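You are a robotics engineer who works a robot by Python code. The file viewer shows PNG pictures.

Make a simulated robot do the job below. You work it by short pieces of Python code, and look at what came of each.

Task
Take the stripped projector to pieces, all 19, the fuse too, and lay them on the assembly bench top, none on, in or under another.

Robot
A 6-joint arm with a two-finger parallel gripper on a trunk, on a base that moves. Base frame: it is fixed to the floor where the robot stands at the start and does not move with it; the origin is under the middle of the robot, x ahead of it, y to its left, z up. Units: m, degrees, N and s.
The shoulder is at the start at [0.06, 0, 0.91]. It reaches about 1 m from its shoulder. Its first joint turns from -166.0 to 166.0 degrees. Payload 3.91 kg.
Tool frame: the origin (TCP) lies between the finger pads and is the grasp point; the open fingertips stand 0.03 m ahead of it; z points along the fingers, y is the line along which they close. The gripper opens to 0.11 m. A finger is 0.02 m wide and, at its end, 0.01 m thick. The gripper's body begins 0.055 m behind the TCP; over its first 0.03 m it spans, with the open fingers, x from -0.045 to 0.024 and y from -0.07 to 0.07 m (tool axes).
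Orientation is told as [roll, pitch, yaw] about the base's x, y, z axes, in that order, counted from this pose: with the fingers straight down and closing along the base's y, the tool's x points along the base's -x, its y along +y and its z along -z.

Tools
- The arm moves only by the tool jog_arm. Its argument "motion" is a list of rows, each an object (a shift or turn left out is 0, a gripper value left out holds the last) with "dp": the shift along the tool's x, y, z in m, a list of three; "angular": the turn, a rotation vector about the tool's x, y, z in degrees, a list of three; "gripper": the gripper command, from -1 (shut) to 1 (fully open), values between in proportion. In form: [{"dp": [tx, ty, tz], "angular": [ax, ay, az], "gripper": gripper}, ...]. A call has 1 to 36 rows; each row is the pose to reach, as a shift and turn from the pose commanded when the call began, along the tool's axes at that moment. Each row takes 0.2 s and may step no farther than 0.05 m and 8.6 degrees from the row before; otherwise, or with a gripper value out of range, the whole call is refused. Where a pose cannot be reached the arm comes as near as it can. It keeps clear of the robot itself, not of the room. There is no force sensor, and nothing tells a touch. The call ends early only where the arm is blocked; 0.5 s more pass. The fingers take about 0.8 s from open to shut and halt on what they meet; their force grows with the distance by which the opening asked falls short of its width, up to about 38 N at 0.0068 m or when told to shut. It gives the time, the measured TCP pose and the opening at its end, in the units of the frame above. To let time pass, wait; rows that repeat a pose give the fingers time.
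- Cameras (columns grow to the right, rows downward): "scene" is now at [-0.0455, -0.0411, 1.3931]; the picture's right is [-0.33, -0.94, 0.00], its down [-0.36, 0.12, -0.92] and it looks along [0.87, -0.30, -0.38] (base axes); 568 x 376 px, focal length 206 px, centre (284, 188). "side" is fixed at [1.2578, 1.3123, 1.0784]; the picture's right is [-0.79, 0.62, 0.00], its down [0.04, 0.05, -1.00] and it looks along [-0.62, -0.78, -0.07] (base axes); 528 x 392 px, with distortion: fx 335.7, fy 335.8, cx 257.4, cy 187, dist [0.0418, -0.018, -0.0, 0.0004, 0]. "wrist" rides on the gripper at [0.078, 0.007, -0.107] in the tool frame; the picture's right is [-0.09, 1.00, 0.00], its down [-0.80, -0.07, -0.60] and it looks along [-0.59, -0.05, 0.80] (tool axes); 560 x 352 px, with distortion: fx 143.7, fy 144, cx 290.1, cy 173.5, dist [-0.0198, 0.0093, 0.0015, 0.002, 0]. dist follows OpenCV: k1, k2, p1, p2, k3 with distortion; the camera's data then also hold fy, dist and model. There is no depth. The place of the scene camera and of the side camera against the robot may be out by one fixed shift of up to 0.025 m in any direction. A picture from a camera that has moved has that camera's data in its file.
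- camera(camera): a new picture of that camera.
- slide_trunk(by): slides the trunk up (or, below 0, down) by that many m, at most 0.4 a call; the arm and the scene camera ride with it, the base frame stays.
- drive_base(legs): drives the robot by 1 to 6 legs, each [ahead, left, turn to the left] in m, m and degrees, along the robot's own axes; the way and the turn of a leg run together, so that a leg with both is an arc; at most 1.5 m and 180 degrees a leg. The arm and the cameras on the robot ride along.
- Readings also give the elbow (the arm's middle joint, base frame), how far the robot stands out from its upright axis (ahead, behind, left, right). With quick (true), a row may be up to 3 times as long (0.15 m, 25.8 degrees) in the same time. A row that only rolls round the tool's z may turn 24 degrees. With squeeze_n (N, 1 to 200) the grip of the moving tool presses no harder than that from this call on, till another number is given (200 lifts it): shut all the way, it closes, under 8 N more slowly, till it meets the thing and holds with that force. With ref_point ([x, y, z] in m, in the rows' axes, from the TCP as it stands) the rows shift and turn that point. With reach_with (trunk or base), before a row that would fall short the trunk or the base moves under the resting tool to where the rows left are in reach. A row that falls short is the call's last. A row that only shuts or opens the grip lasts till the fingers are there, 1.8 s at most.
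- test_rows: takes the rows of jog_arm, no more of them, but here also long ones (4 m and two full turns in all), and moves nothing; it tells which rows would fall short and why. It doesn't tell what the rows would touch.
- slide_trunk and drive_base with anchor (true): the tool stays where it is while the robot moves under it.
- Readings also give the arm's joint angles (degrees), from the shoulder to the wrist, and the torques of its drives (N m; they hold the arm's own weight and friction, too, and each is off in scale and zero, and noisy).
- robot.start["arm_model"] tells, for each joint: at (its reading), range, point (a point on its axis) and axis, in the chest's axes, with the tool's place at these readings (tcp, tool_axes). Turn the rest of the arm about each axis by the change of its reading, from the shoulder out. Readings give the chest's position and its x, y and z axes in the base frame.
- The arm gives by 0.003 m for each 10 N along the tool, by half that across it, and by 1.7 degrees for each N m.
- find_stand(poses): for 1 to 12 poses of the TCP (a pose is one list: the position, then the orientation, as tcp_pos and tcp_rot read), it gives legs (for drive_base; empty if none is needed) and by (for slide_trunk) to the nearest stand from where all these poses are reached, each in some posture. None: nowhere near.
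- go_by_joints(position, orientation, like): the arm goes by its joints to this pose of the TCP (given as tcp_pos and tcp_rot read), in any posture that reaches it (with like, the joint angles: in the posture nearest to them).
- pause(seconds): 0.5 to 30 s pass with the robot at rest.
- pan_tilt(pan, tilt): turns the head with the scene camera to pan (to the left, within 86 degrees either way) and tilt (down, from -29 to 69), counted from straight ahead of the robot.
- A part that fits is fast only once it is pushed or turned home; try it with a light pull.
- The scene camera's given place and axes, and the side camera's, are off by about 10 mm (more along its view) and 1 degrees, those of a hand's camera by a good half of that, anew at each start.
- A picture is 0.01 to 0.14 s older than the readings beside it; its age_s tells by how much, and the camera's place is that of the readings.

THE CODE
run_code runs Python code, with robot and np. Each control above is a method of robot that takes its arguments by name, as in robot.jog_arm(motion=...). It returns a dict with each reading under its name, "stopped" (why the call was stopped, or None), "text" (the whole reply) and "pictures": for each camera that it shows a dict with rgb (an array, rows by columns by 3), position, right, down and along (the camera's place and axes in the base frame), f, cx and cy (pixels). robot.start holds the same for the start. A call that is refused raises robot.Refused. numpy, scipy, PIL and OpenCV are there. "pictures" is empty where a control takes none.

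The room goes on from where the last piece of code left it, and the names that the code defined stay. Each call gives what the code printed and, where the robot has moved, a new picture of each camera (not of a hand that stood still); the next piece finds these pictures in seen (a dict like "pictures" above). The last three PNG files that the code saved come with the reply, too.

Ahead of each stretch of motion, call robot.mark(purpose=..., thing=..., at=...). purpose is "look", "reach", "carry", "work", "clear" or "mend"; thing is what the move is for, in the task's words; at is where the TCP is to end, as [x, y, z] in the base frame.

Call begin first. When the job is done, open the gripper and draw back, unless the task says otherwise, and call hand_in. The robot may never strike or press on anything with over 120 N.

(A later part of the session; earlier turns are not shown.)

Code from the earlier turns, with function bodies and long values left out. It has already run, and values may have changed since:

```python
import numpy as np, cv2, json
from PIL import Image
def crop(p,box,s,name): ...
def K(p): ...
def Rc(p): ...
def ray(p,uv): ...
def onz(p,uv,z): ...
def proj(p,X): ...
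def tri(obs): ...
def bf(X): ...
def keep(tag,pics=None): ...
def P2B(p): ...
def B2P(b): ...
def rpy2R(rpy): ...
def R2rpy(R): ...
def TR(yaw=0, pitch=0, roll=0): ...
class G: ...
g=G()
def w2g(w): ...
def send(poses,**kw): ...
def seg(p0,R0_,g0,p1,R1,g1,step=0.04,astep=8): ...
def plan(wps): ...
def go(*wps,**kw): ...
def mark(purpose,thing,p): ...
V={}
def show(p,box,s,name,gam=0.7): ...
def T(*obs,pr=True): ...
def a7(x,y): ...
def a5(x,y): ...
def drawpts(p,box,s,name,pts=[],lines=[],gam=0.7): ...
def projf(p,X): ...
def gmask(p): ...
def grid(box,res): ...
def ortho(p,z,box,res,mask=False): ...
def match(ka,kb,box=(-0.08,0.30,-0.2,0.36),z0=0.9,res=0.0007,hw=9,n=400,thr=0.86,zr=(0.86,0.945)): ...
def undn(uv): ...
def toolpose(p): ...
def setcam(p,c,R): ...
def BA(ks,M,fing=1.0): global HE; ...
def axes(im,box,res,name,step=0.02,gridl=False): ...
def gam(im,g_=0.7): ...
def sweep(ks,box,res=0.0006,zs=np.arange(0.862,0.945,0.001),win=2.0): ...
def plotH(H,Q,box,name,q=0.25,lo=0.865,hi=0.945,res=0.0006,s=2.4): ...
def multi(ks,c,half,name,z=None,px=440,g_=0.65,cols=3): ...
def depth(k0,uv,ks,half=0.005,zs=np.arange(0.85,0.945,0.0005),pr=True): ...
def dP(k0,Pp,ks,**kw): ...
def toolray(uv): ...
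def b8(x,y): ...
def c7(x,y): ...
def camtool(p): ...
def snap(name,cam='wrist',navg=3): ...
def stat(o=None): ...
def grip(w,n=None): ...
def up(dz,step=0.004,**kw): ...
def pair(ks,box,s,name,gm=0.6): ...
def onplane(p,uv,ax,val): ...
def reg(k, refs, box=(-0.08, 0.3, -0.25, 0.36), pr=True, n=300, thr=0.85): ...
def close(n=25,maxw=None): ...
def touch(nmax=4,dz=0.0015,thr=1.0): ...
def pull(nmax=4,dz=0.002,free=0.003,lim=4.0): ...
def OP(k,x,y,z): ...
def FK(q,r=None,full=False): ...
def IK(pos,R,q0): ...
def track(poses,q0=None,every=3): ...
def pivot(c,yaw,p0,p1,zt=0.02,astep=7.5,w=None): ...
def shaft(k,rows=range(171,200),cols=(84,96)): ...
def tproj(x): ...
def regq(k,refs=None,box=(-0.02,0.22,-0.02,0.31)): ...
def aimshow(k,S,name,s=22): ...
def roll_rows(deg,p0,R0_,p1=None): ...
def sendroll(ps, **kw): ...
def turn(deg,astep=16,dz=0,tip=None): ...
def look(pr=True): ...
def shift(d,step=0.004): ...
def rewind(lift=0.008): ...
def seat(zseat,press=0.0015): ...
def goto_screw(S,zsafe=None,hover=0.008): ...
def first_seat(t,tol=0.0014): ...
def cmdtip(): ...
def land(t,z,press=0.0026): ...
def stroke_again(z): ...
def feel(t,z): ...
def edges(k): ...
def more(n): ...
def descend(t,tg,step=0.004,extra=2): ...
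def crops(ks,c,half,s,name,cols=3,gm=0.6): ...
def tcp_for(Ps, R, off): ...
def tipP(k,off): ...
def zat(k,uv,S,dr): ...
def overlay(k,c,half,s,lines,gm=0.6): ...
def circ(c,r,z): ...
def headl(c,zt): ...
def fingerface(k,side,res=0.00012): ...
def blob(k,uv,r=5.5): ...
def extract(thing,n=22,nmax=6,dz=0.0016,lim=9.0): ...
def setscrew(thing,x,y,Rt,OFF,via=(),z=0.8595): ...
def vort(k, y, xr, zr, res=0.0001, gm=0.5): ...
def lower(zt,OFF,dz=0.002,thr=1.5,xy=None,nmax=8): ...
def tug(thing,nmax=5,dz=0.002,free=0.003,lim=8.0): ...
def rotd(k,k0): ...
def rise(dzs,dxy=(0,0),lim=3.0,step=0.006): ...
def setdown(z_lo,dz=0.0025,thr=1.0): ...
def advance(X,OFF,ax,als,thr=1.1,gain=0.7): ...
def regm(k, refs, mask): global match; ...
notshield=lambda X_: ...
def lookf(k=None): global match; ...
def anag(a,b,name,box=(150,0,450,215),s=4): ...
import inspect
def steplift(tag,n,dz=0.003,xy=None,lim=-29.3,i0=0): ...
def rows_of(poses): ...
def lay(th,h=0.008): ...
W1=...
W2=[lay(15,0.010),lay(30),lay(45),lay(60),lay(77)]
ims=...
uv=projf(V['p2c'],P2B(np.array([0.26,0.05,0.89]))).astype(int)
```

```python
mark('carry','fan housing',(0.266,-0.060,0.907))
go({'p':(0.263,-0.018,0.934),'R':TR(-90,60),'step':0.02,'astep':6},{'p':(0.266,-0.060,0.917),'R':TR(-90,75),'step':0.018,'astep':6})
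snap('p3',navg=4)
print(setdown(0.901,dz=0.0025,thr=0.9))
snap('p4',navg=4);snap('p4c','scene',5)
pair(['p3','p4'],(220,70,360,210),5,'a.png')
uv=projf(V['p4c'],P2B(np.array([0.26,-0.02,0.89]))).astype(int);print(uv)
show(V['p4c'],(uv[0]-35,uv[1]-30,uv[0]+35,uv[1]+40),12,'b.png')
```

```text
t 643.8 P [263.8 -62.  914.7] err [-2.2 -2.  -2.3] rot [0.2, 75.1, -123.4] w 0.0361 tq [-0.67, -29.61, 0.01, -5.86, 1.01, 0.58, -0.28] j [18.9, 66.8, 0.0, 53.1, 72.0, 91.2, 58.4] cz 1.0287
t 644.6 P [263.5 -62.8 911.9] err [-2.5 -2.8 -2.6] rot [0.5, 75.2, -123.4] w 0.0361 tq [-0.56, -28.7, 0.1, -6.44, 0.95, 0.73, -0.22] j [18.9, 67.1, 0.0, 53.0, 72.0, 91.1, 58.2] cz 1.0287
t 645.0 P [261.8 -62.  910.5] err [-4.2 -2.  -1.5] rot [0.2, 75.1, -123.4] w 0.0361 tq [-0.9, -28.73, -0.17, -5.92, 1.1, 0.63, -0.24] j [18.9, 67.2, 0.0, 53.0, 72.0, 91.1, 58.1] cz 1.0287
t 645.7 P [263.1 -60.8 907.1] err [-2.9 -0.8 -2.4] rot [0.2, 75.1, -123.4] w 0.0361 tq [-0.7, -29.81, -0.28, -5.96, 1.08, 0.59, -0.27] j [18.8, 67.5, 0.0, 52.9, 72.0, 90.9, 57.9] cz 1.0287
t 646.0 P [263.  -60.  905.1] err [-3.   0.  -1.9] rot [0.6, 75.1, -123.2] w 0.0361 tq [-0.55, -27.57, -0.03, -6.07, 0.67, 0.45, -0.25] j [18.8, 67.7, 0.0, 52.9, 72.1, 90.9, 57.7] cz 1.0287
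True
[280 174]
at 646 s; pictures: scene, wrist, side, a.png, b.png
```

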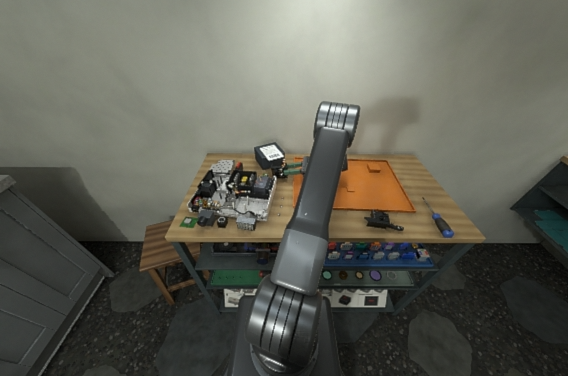

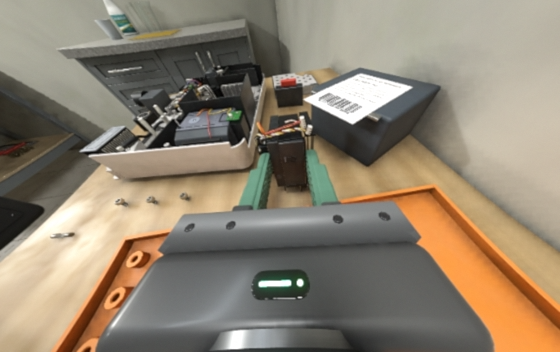

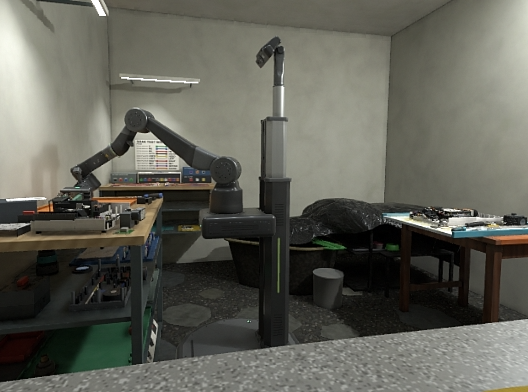

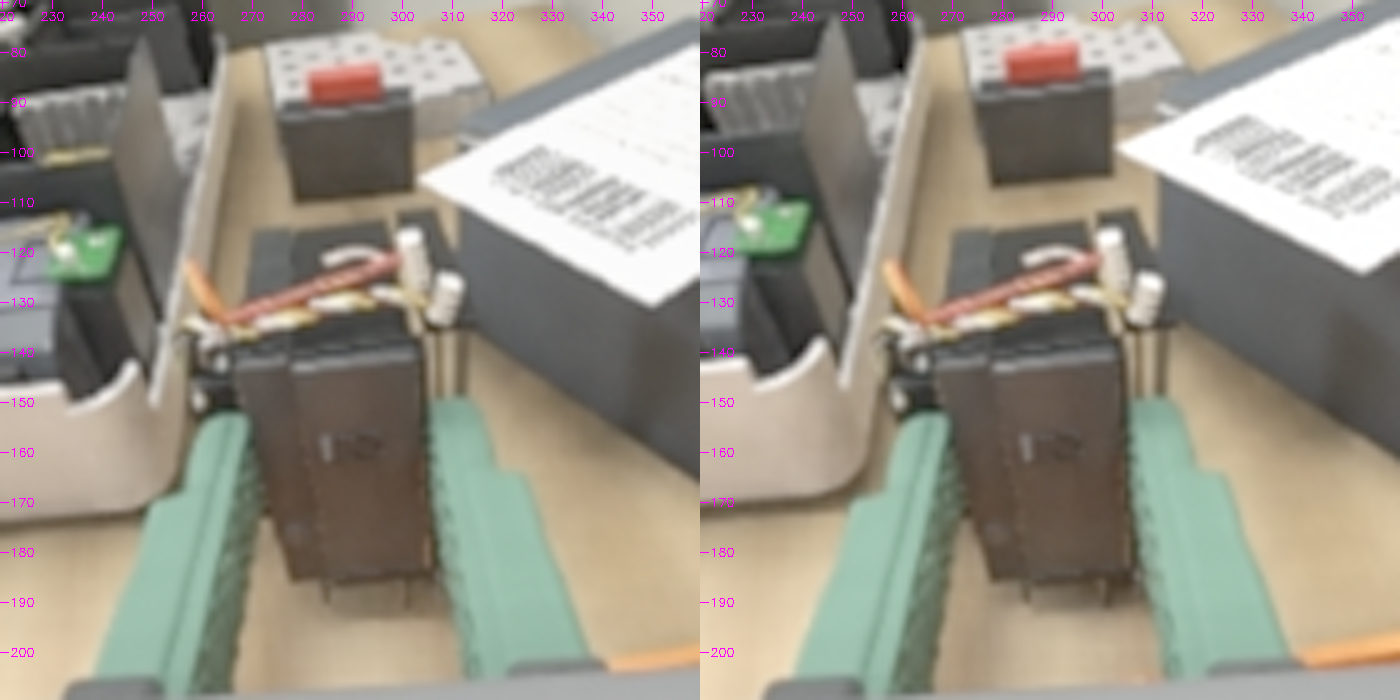

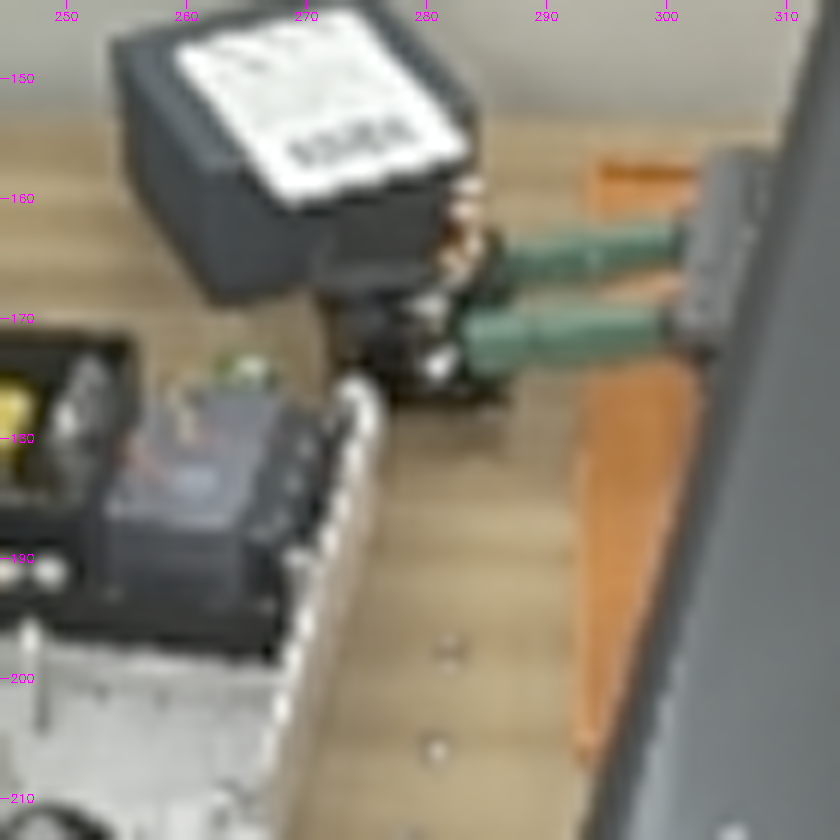

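```python
mark('clear','fan housing',(0.265,-0.040,0.990))
grip(0.050,200);snap('p5')
b=B2P(g.pos);ax=B2P(g.pos+g.R[:,2])-b
go({'p':b-ax*0.020,'step':0.012},{'p':b-ax*0.030+[0,0,0.030],'R':TR(-90,62),'w':0.064,'step':0.02},{'p':(0.265,-0.062,0.985),'R':TR(-90,35),'w':0.07,'step':0.025})
snap('p6',navg=4)
mark('reach','fan housing',(0.265,-0.005,0.990))
go({'p':(0.265,-0.025,0.992),'R':TR(-90,5),'step':0.025},{'p':(0.265,0.0,0.985),'R':TR(-90,-10),'step':0.025})
snap('p7',navg=4);snap('p7c','scene',5)
pair(['p5','p6','p7'],(230,70,350,210),4,'a.png')
show(V['p7'],(220,80,360,215),8,'b.png',gam=0.5)
```

```text
t 647.1 P [263.4 -60.1 904.6] err [-2.6 -0.1 -2.4] rot [0.4, 75.0, -123.3] w 0.0504 tq [-0.59, -29.07, 0.01, -5.65, 0.82, 0.58, -0.26] j [18.8, 67.8, 0.0, 52.9, 72.0, 90.9, 57.7] cz 1.0287
t 650.4 P [264.8 -62.6 985.6] err [-0.2 -0.6  0.6] rot [-0.2, 35.0, -123.9] w 0.0699 tq [-0.67, -25.83, -0.14, -7.94, 0.08, 0.13, -0.25] j [8.7, 50.3, 0.0, 56.3, 36.0, 76.4, 80.3] cz 1.0287
t 652.0 P [263.9   1.  985.7] err [-1.1  1.   0.7] rot [-0.2, -9.8, -123.9] w 0.0699 tq [-0.42, -26.48, -0.24, -7.31, -0.85, -0.06, -0.28] j [-11.8, 51.5, 0.0, 56.3, -9.5, 75.9, 113.1] cz 1.0297
at 652 s; pictures: scene, wrist, side, a.png, b.png
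```

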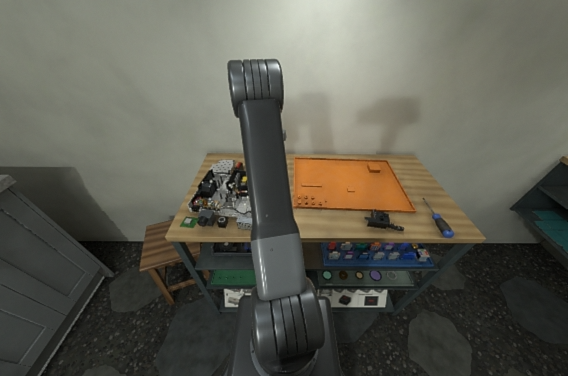

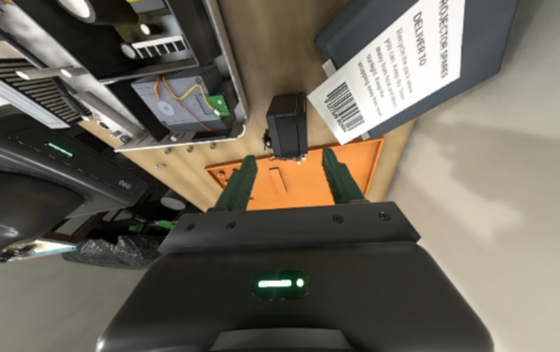

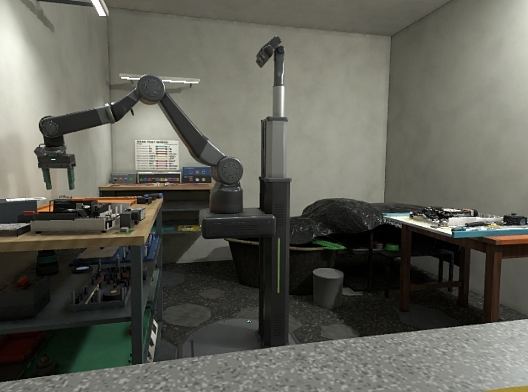

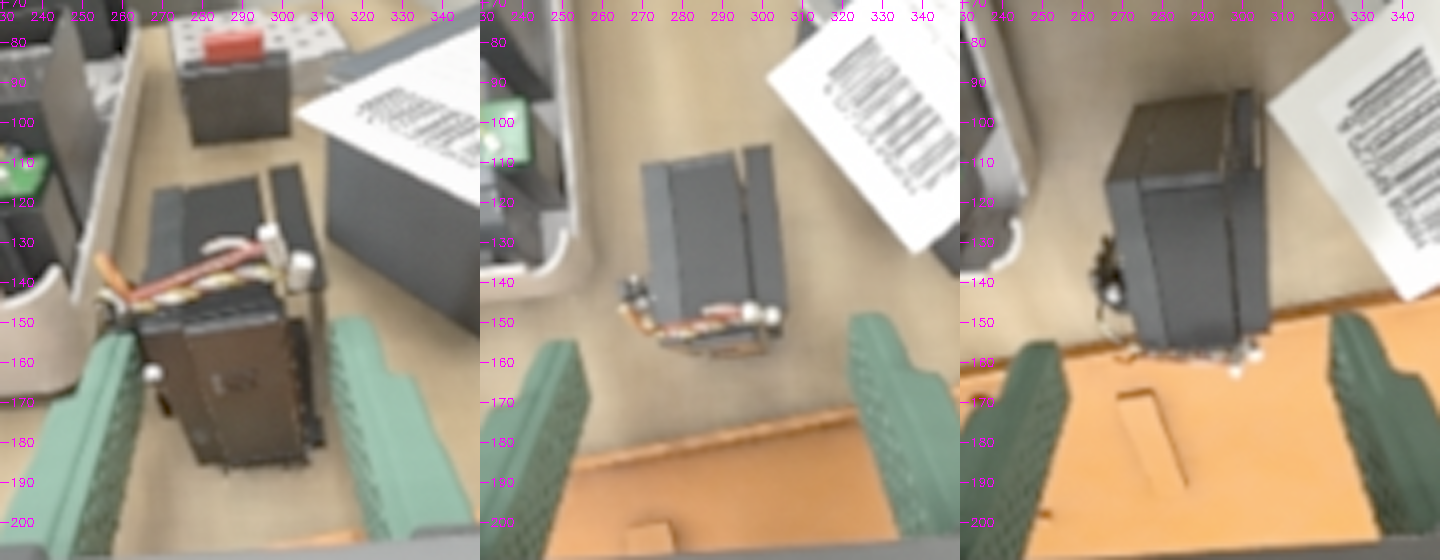

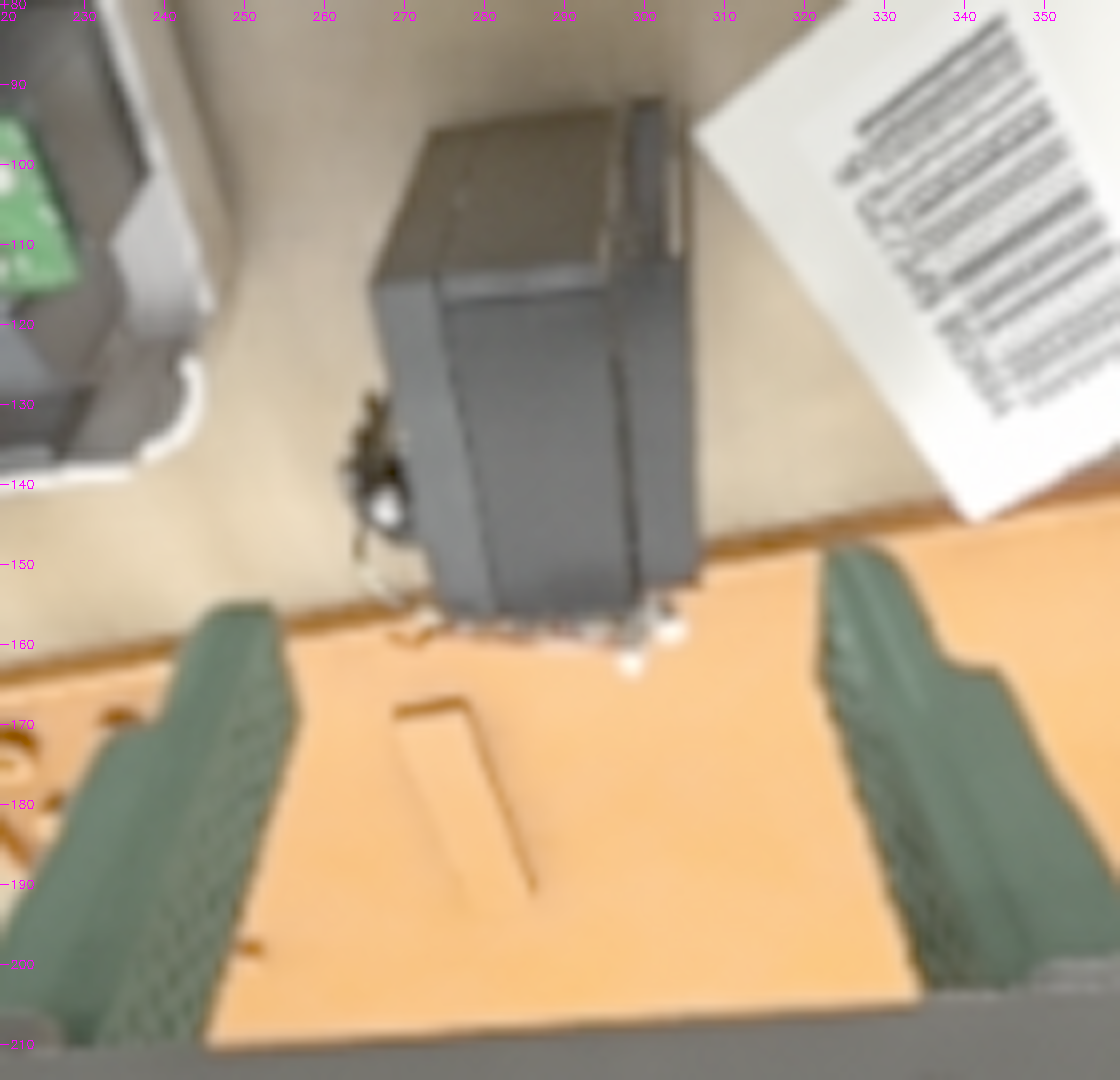

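```python
show(V['p6'],(255,95,320,165),14,'a.png',gam=0.5)
T(('p6',(270,110)),('p7',(266.3,114.7)),('p5',(268,116.5)))
T(('p6',(302,105.7)),('p7',(305,111.7)),('p5',(304.3,110.7)))
T(('p6',(306.3,148.5)),('p7',(307.2,152)))
T(('p6',(294.5,106.5)),('p7',(297.5,112.3)),('p5',(296.8,111.7)))
T(('p6',(303,148)),('p7',(303.3,158)),('p5',(304.7,136.5)))
print(onplane(V['p7'],(273.3,96),2,0.852),onplane(V['p7'],(302.7,91.7),2,0.852))
```

```text
[0.2414 0.0274 0.9146] [(np.float64(0.2), np.float64(-0.1)), (np.float64(-0.4), np.float64(0.2)), (np.float64(0.2), np.float64(0.1))]
[0.2864 0.0275 0.9174] [(np.float64(0.0), np.float64(-0.1)), (np.float64(0.6), np.float64(0.1)), (np.float64(-0.5), np.float64(0.2))]
[ 0.2879 -0.0313  0.9145] [(np.float64(0.1), np.float64(-0.0)), (np.float64(-0.1), np.float64(0.0))]
[0.277  0.0276 0.9171] [(np.float64(0.8), np.float64(-0.2)), (np.float64(-0.3), np.float64(0.1)), (np.float64(-0.5), np.float64(0.1))]
[ 0.282  -0.0322  0.9252] [(np.float64(-0.5), np.float64(0.4)), (np.float64(0.3), np.float64(-0.3)), (np.float64(0.2), np.float64(-0.4))]
[0.2458 0.0266 0.852 ] [0.2884 0.028  0.852 ]
at 652 s; pictures: a.png
```

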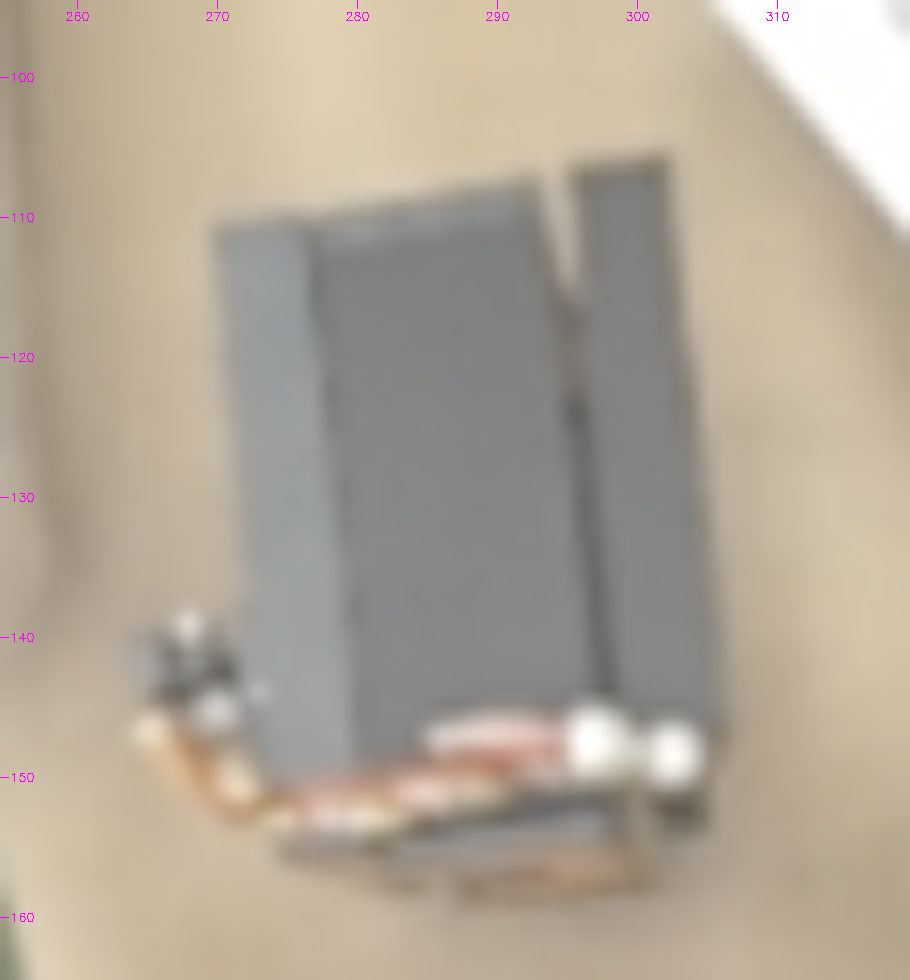

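```python
Rg=TR(-90,-12);tg=np.array([0.2655,0.0135,0.919])
axg=B2P(P2B(tg)+Rg[:,2])-tg;print(axg)
mark('reach','fan housing',tg)
go({'p':tg-axg*0.040,'R':Rg,'w':0.056,'step':0.015})
snap('p8');print((B2P(camtool(V['p8'])[0])*1000).round(1))
show(V['p8'],(220,80,360,215),7,'a.png',gam=0.5)
```

```text
[ 0.     -0.2079 -0.9781]
t 653.6 P [264.1  16.8 957. ] err [-1.4 -5.  -1.1] rot [0.1, -12.1, -123.7] w 0.0559 tq [-0.19, -27.42, 0.03, -7.26, -0.96, 0.0, -0.27] j [-13.9, 54.3, 0.0, 56.5, -11.7, 74.2, 116.3] cz 1.0297
[264.3  17.4 957.2]
at 654 s; pictures: scene, wrist, side, a.png
```

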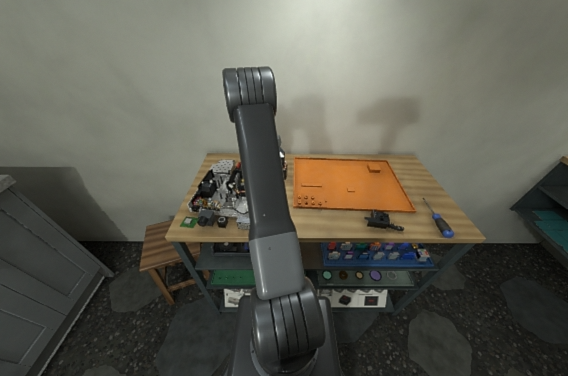

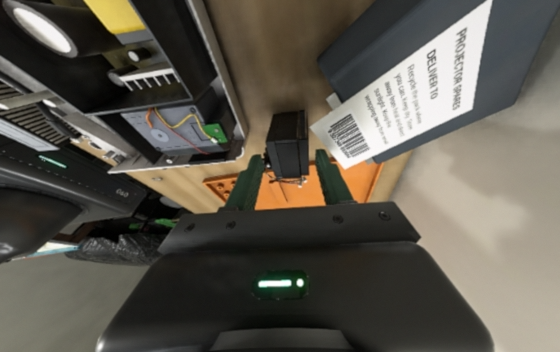

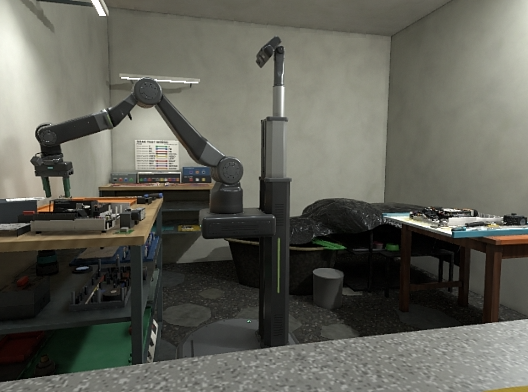

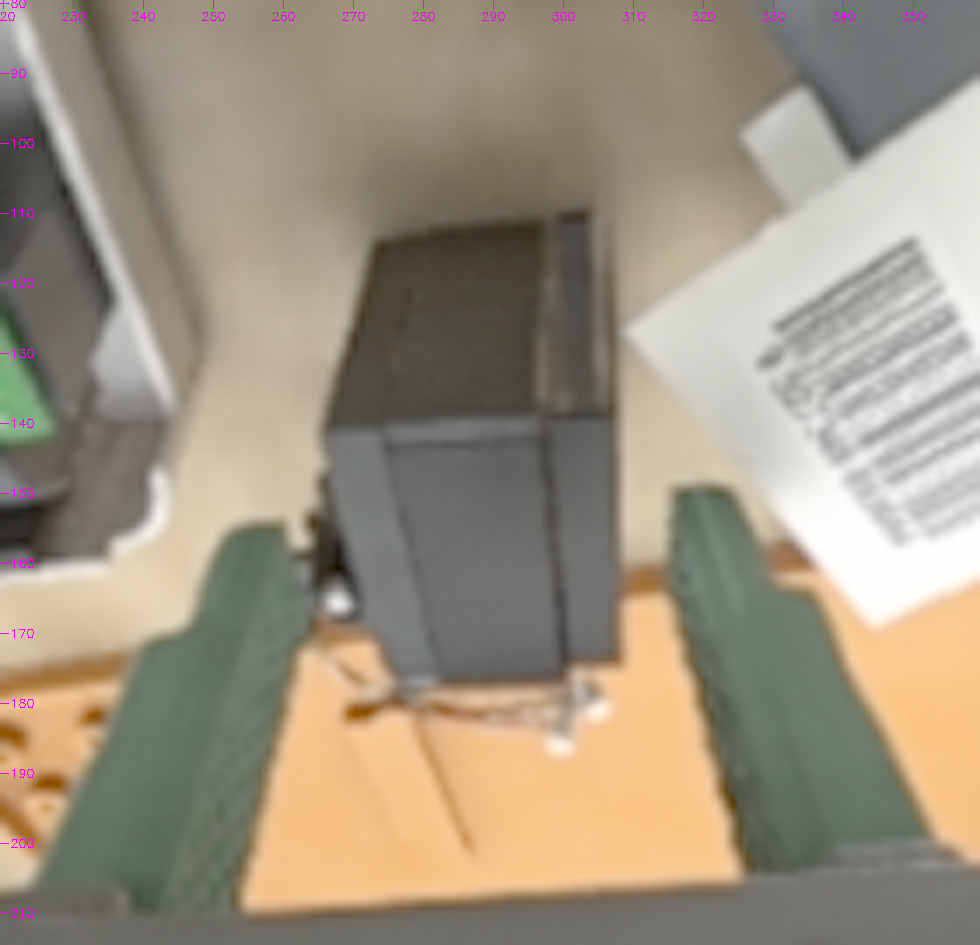

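```python
go({'p':tg+[0,0.003,0]-axg*0.015,'step':0.013},{'p':tg+[0,0.003,0],'step':0.008})
close(30);snap('p9');print((B2P(camtool(V['p9'])[0])*1000).round(1))
show(V['p9'],(220,80,360,215),7,'a.png',gam=0.5)
```

```text
t 654.8 P [264.3  14.9 925.8] err [-1.2 -1.6  6.8] rot [1.2, -12.1, -123.8] w 0.0552 tq [1.04, -17.58, -0.15, -2.38, 0.08, 0.17, -0.3] j [-13.6, 56.1, 0.0, 58.8, -12.3, 68.9, 117.1] cz 1.0302
t 655.9 P [266.2  14.8 925.6] err [ 0.7 -1.7  6.6] rot [1.5, -11.7, -123.8] w 0.0467 tq [-0.21, -17.16, -0.32, -1.46, 0.85, 0.98, -0.41] j [-13.6, 56.2, 0.0, 58.6, -12.2, 68.7, 116.8] cz 1.0292
[266.3  14.  925.3]
at 656 s; pictures: scene, wrist, side, a.png
```

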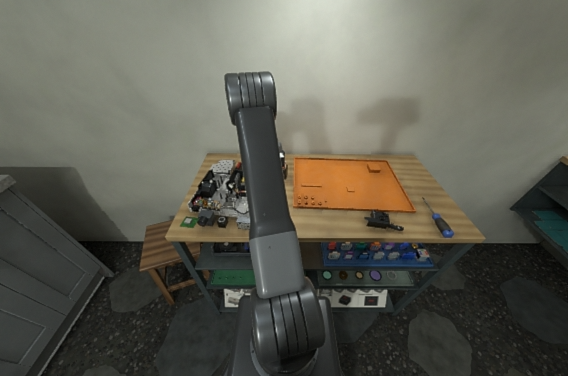

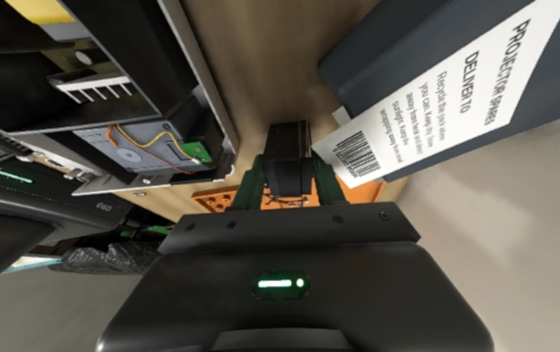

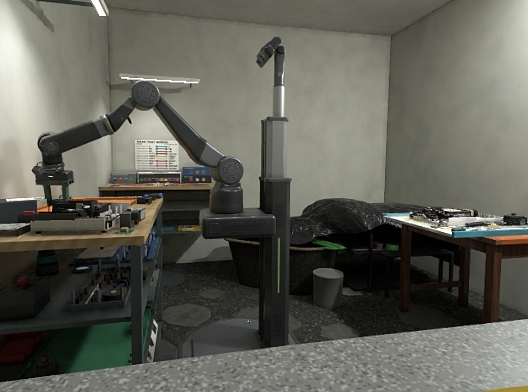

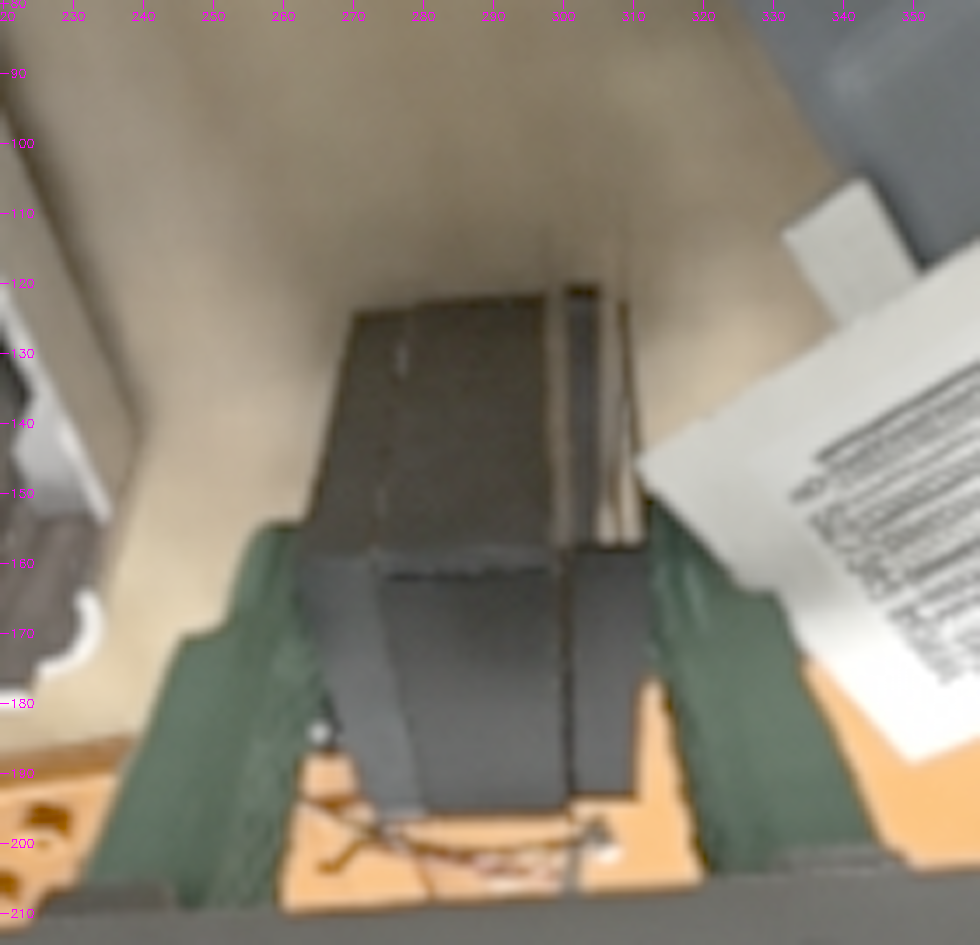

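```python
mark('work','fan screws',(0.257,0.015,0.945))
go({'p':B2P(g.pos)+[-0.001,0,0.008],'step':0.008},{'p':B2P(g.pos)+[-0.006,0,0.017],'step':0.006})
snap('q1',navg=4);snap('q1s','side',5)
anag('p1s','q1s','b.png',box=(0,180,140,250),s=9)
show(V['q1'],(220,80,360,215),7,'a.png',gam=0.5)
for X_ in [(0.2909,0.0724,0.9213),(0.321,0.0019,0.9214)]: print(projf(V['p8'],P2B(np.array(X_))),projf(V['p9'],P2B(np.array(X_))),projf(V['q1'],P2B(np.array(X_))))
```

```text
t 656.9 P [256.7  15.  934.3] err [-2.8 -1.5 -1.7] rot [-0.1, -11.9, -123.4] w 0.0467 tq [-0.31, -26.78, -0.02, -7.12, -0.95, 0.2, -0.3] j [-13.8, 54.9, 0.0, 59.4, -11.7, 70.5, 116.5] cz 1.029
[313.4707  93.6955] [317.2888 107.0476] [329.6531 100.5259]
[337.8097 156.2707] [343.64 174.89] [350.9743 168.6856]
at 657 s; pictures: scene, wrist, side, b.png, a.png
```

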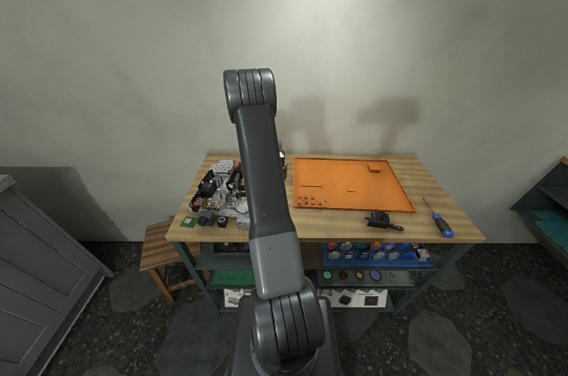

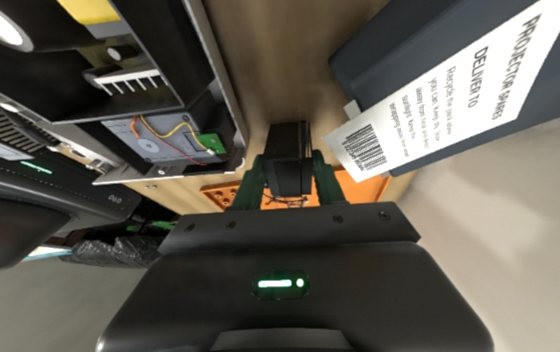

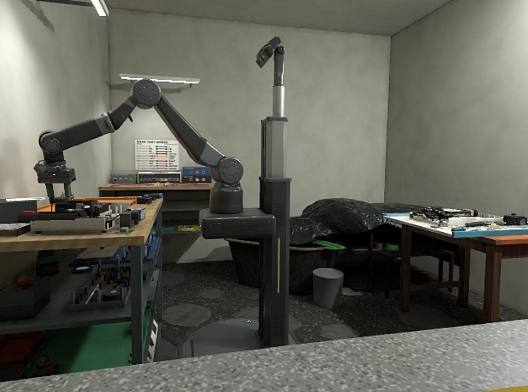

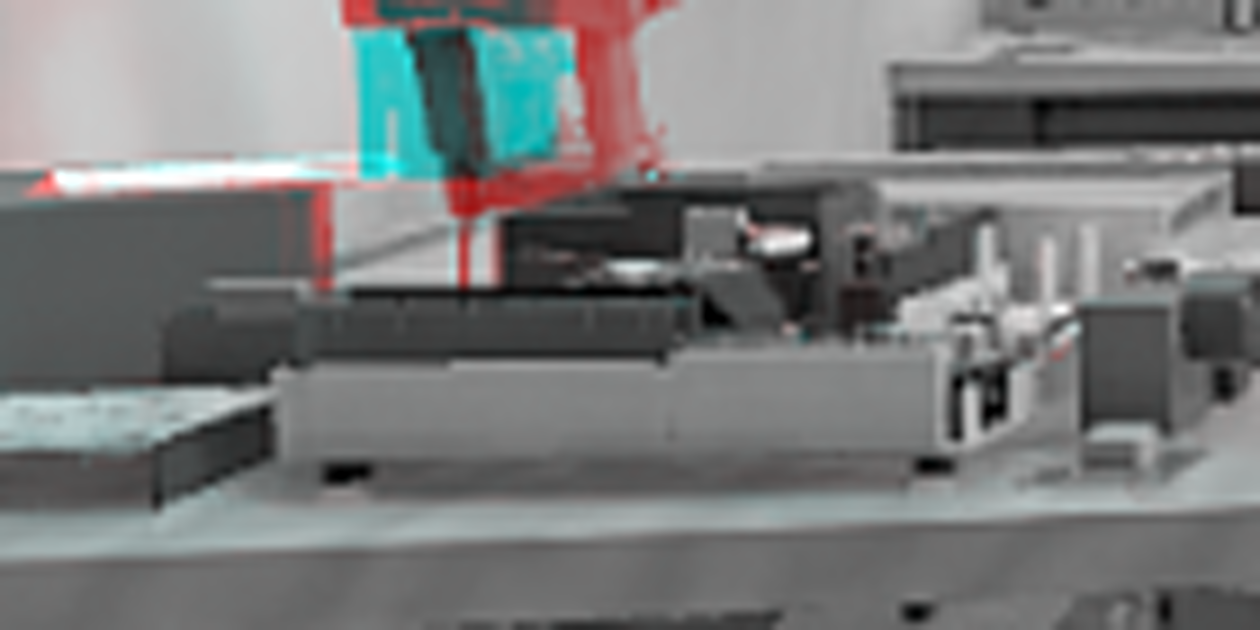

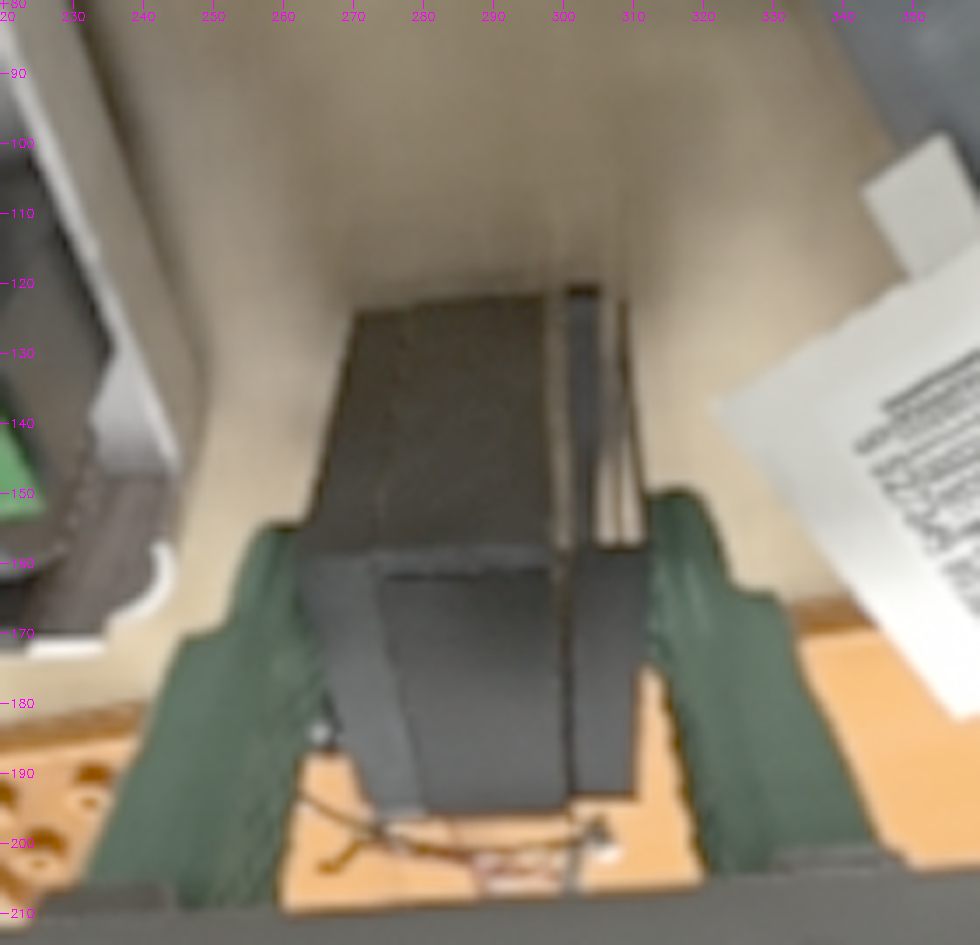

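```python
multi(['p1','p2','p3','p4','p6','p7','p8','p9','q1'],(0.36,0.05,0.9215),(0.10,0.11),'a.png',px=440)
multi(['k5','p1','p2','p3','p6','q1'],(0.36,0.06,0.852),(0.10,0.11),'b.png',px=440,g_=0.5)
snap('q1c','scene',5);pair(['sc1','p2c','p4c'],(245,135,295,180),8,'c.png')
```

```text
at 657 s; pictures: a.png, b.png, c.png
```

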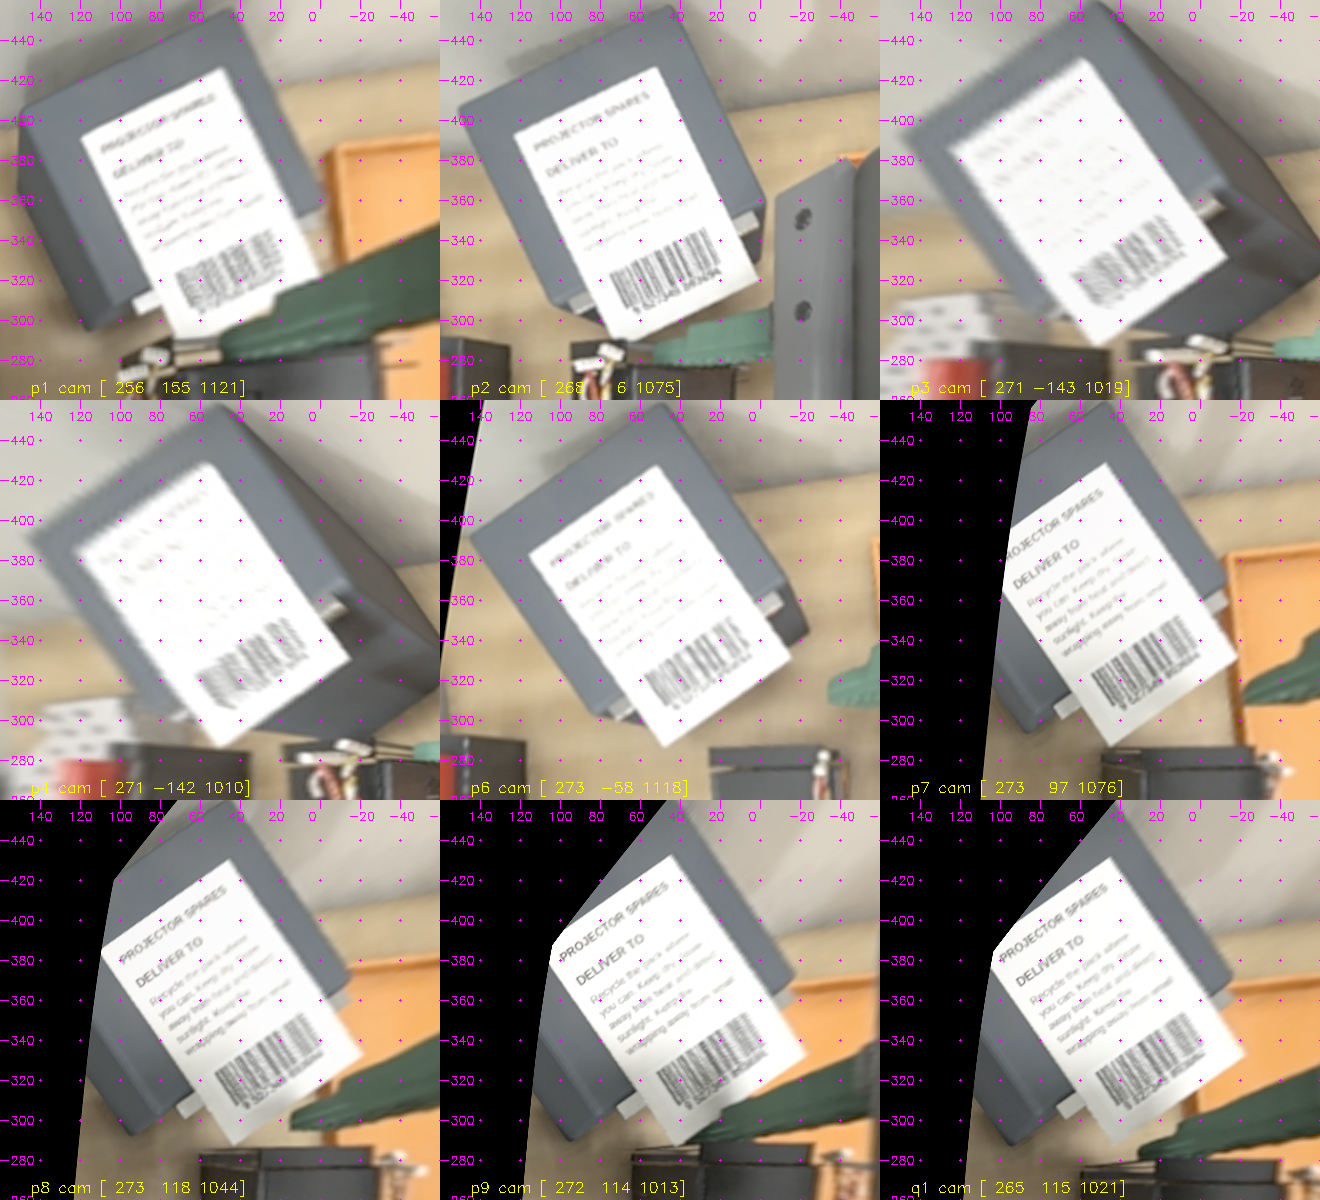

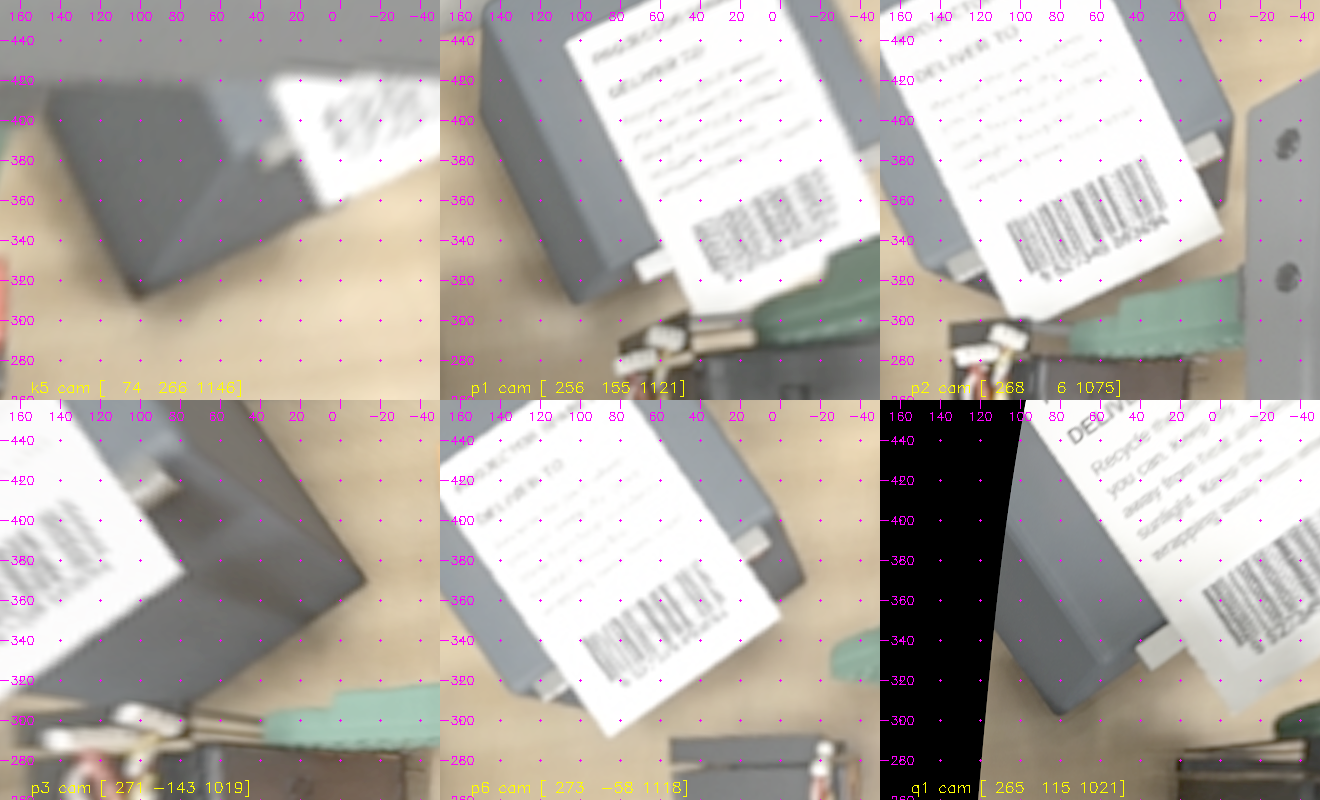

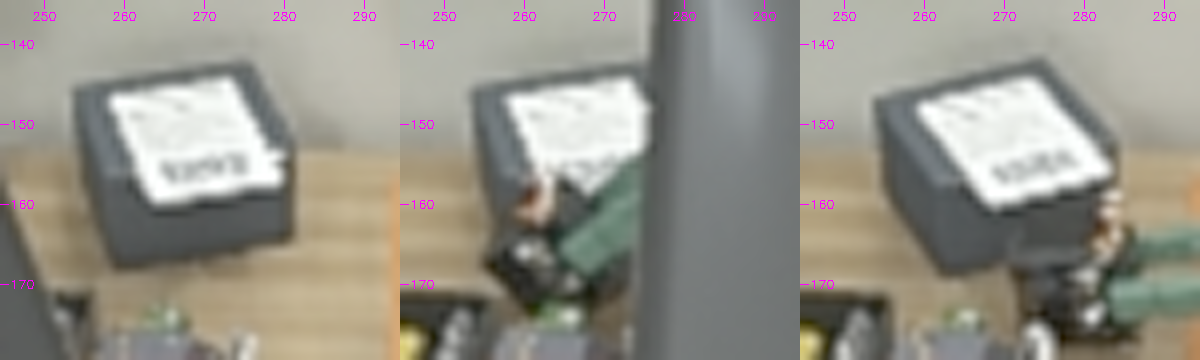

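```python
def inv(ph,h=0.007):
    t=np.radians(ph);return {'p':(0.2555,0.001,0.852+h+0.054*np.sin(t)+0.0735*np.cos(t)),'R':TR(-90,-12+ph),'step':0.015,'astep':6}
mark('work','fan screws',inv(87)['p'])
go(inv(15),inv(30),inv(45),inv(60))
snap('q2',navg=4);snap('q2c','scene',5)
show(V['q2'],(200,80,360,215),7,'a.png',gam=0.5)
show(V['q2c'],(245,145,305,205),14,'b.png')
```

```text
t 659.8 P [253.6  -1.5 942.3] err [-1.9 -2.5 -0.2] rot [0.2, 48.2, -123.5] w 0.0467 tq [-0.85, -26.71, -0.11, -6.68, 0.35, 0.28, -0.23] j [7.3, 54.5, 0.0, 59.9, 51.1, 73.0, 71.9] cz 1.0288
at 660 s; pictures: scene, wrist, side, a.png, b.png
```

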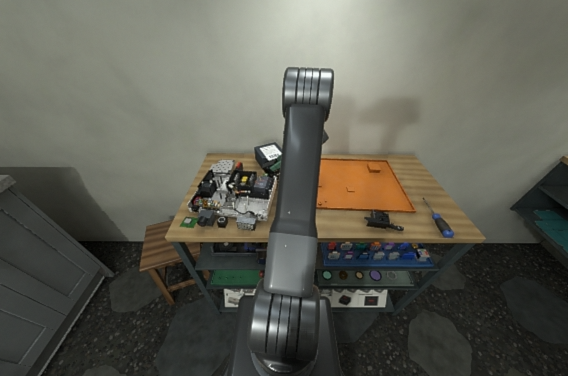

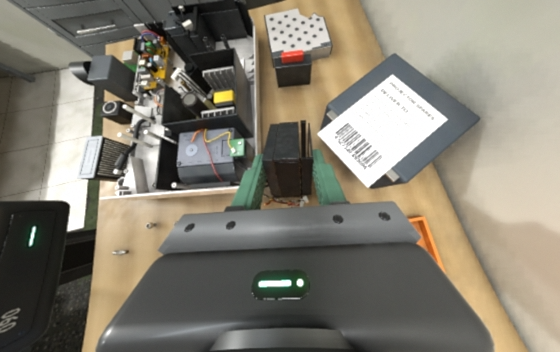

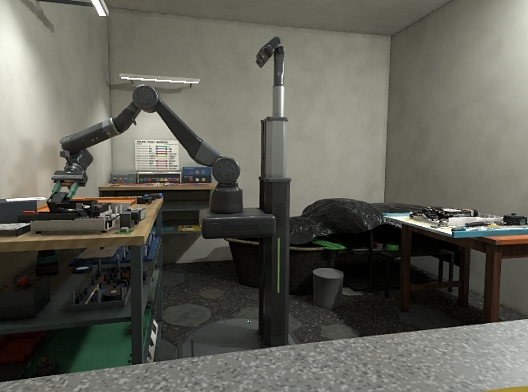

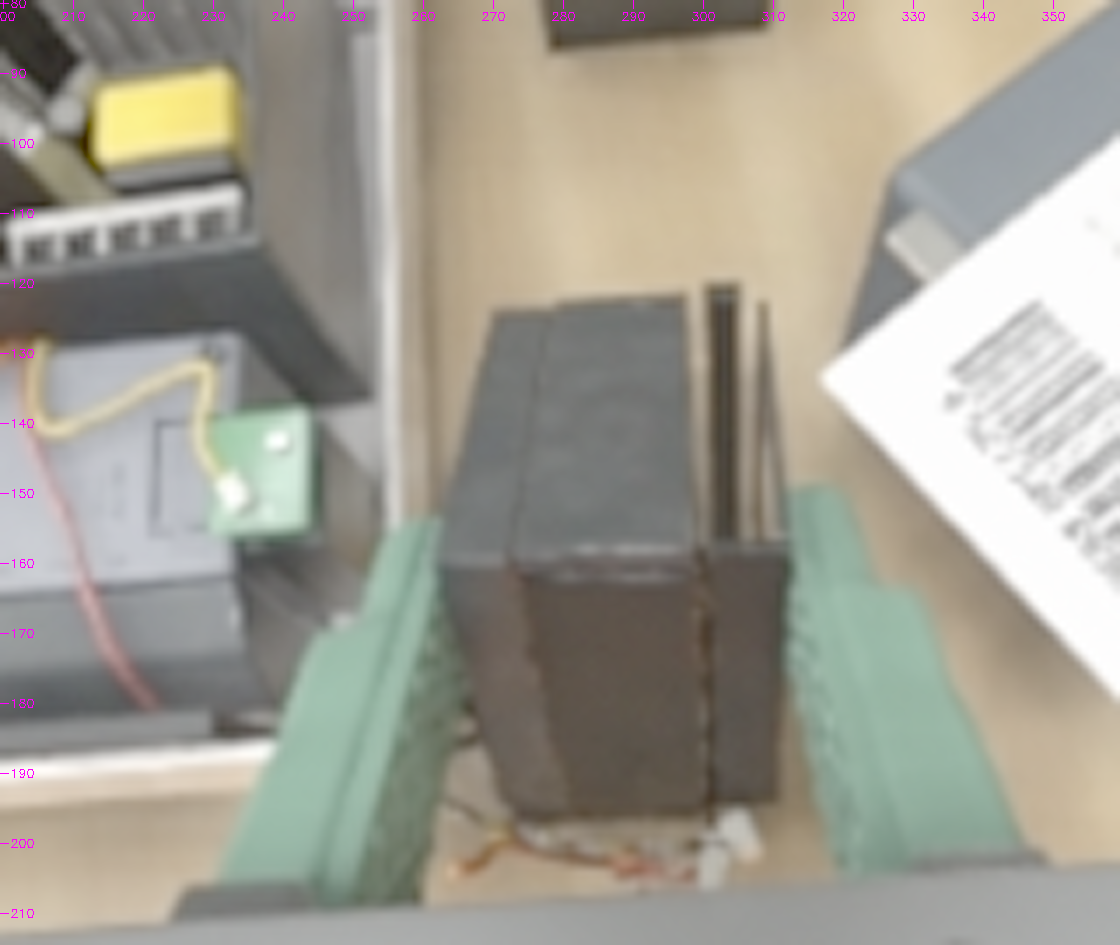

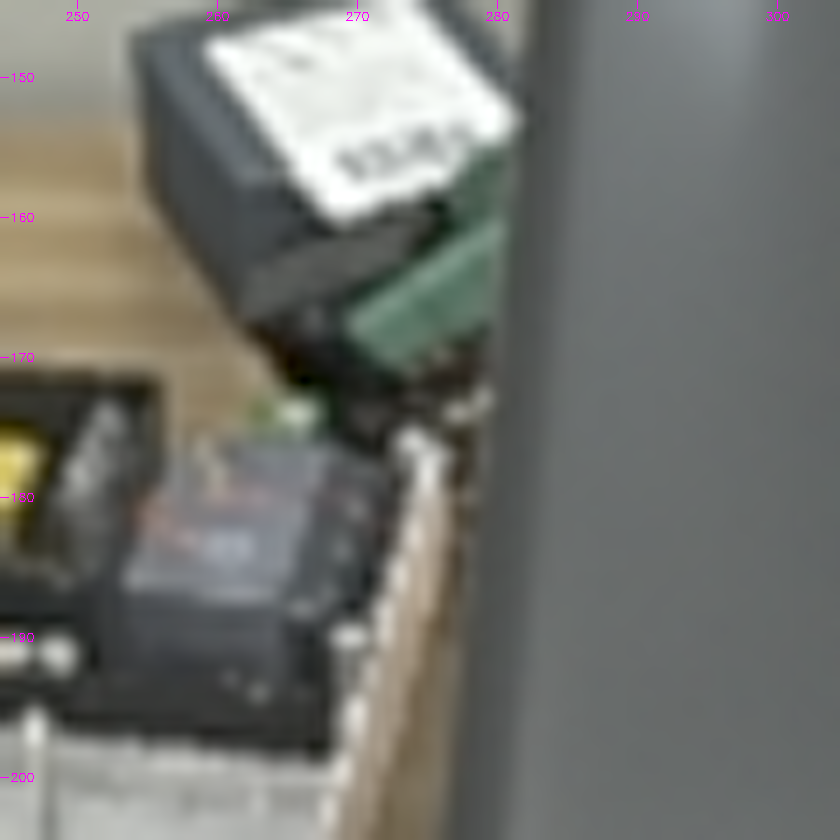

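```python
go(inv(75),inv(88,0.009))
robot.pause(seconds=0.5)
snap('q3',navg=5);snap('q3c','scene',6)
show(V['q3'],(200,80,360,215),7,'a.png',gam=0.5)
show(V['q3c'],(245,145,305,205),14,'b.png',gam=0.5)
```

```text
t 661.5 P [253.4  -0.5 917.4] err [-2.1 -1.5 -0.1] rot [0.6, 76.0, -123.2] w 0.0467 tq [-0.26, -28.47, -0.17, -6.37, 0.96, 0.77, -0.2] j [13.9, 65.1, 0.0, 57.2, 75.2, 86.8, 57.2] cz 1.0288
at 662 s; pictures: scene, wrist, side, a.png, b.png
```

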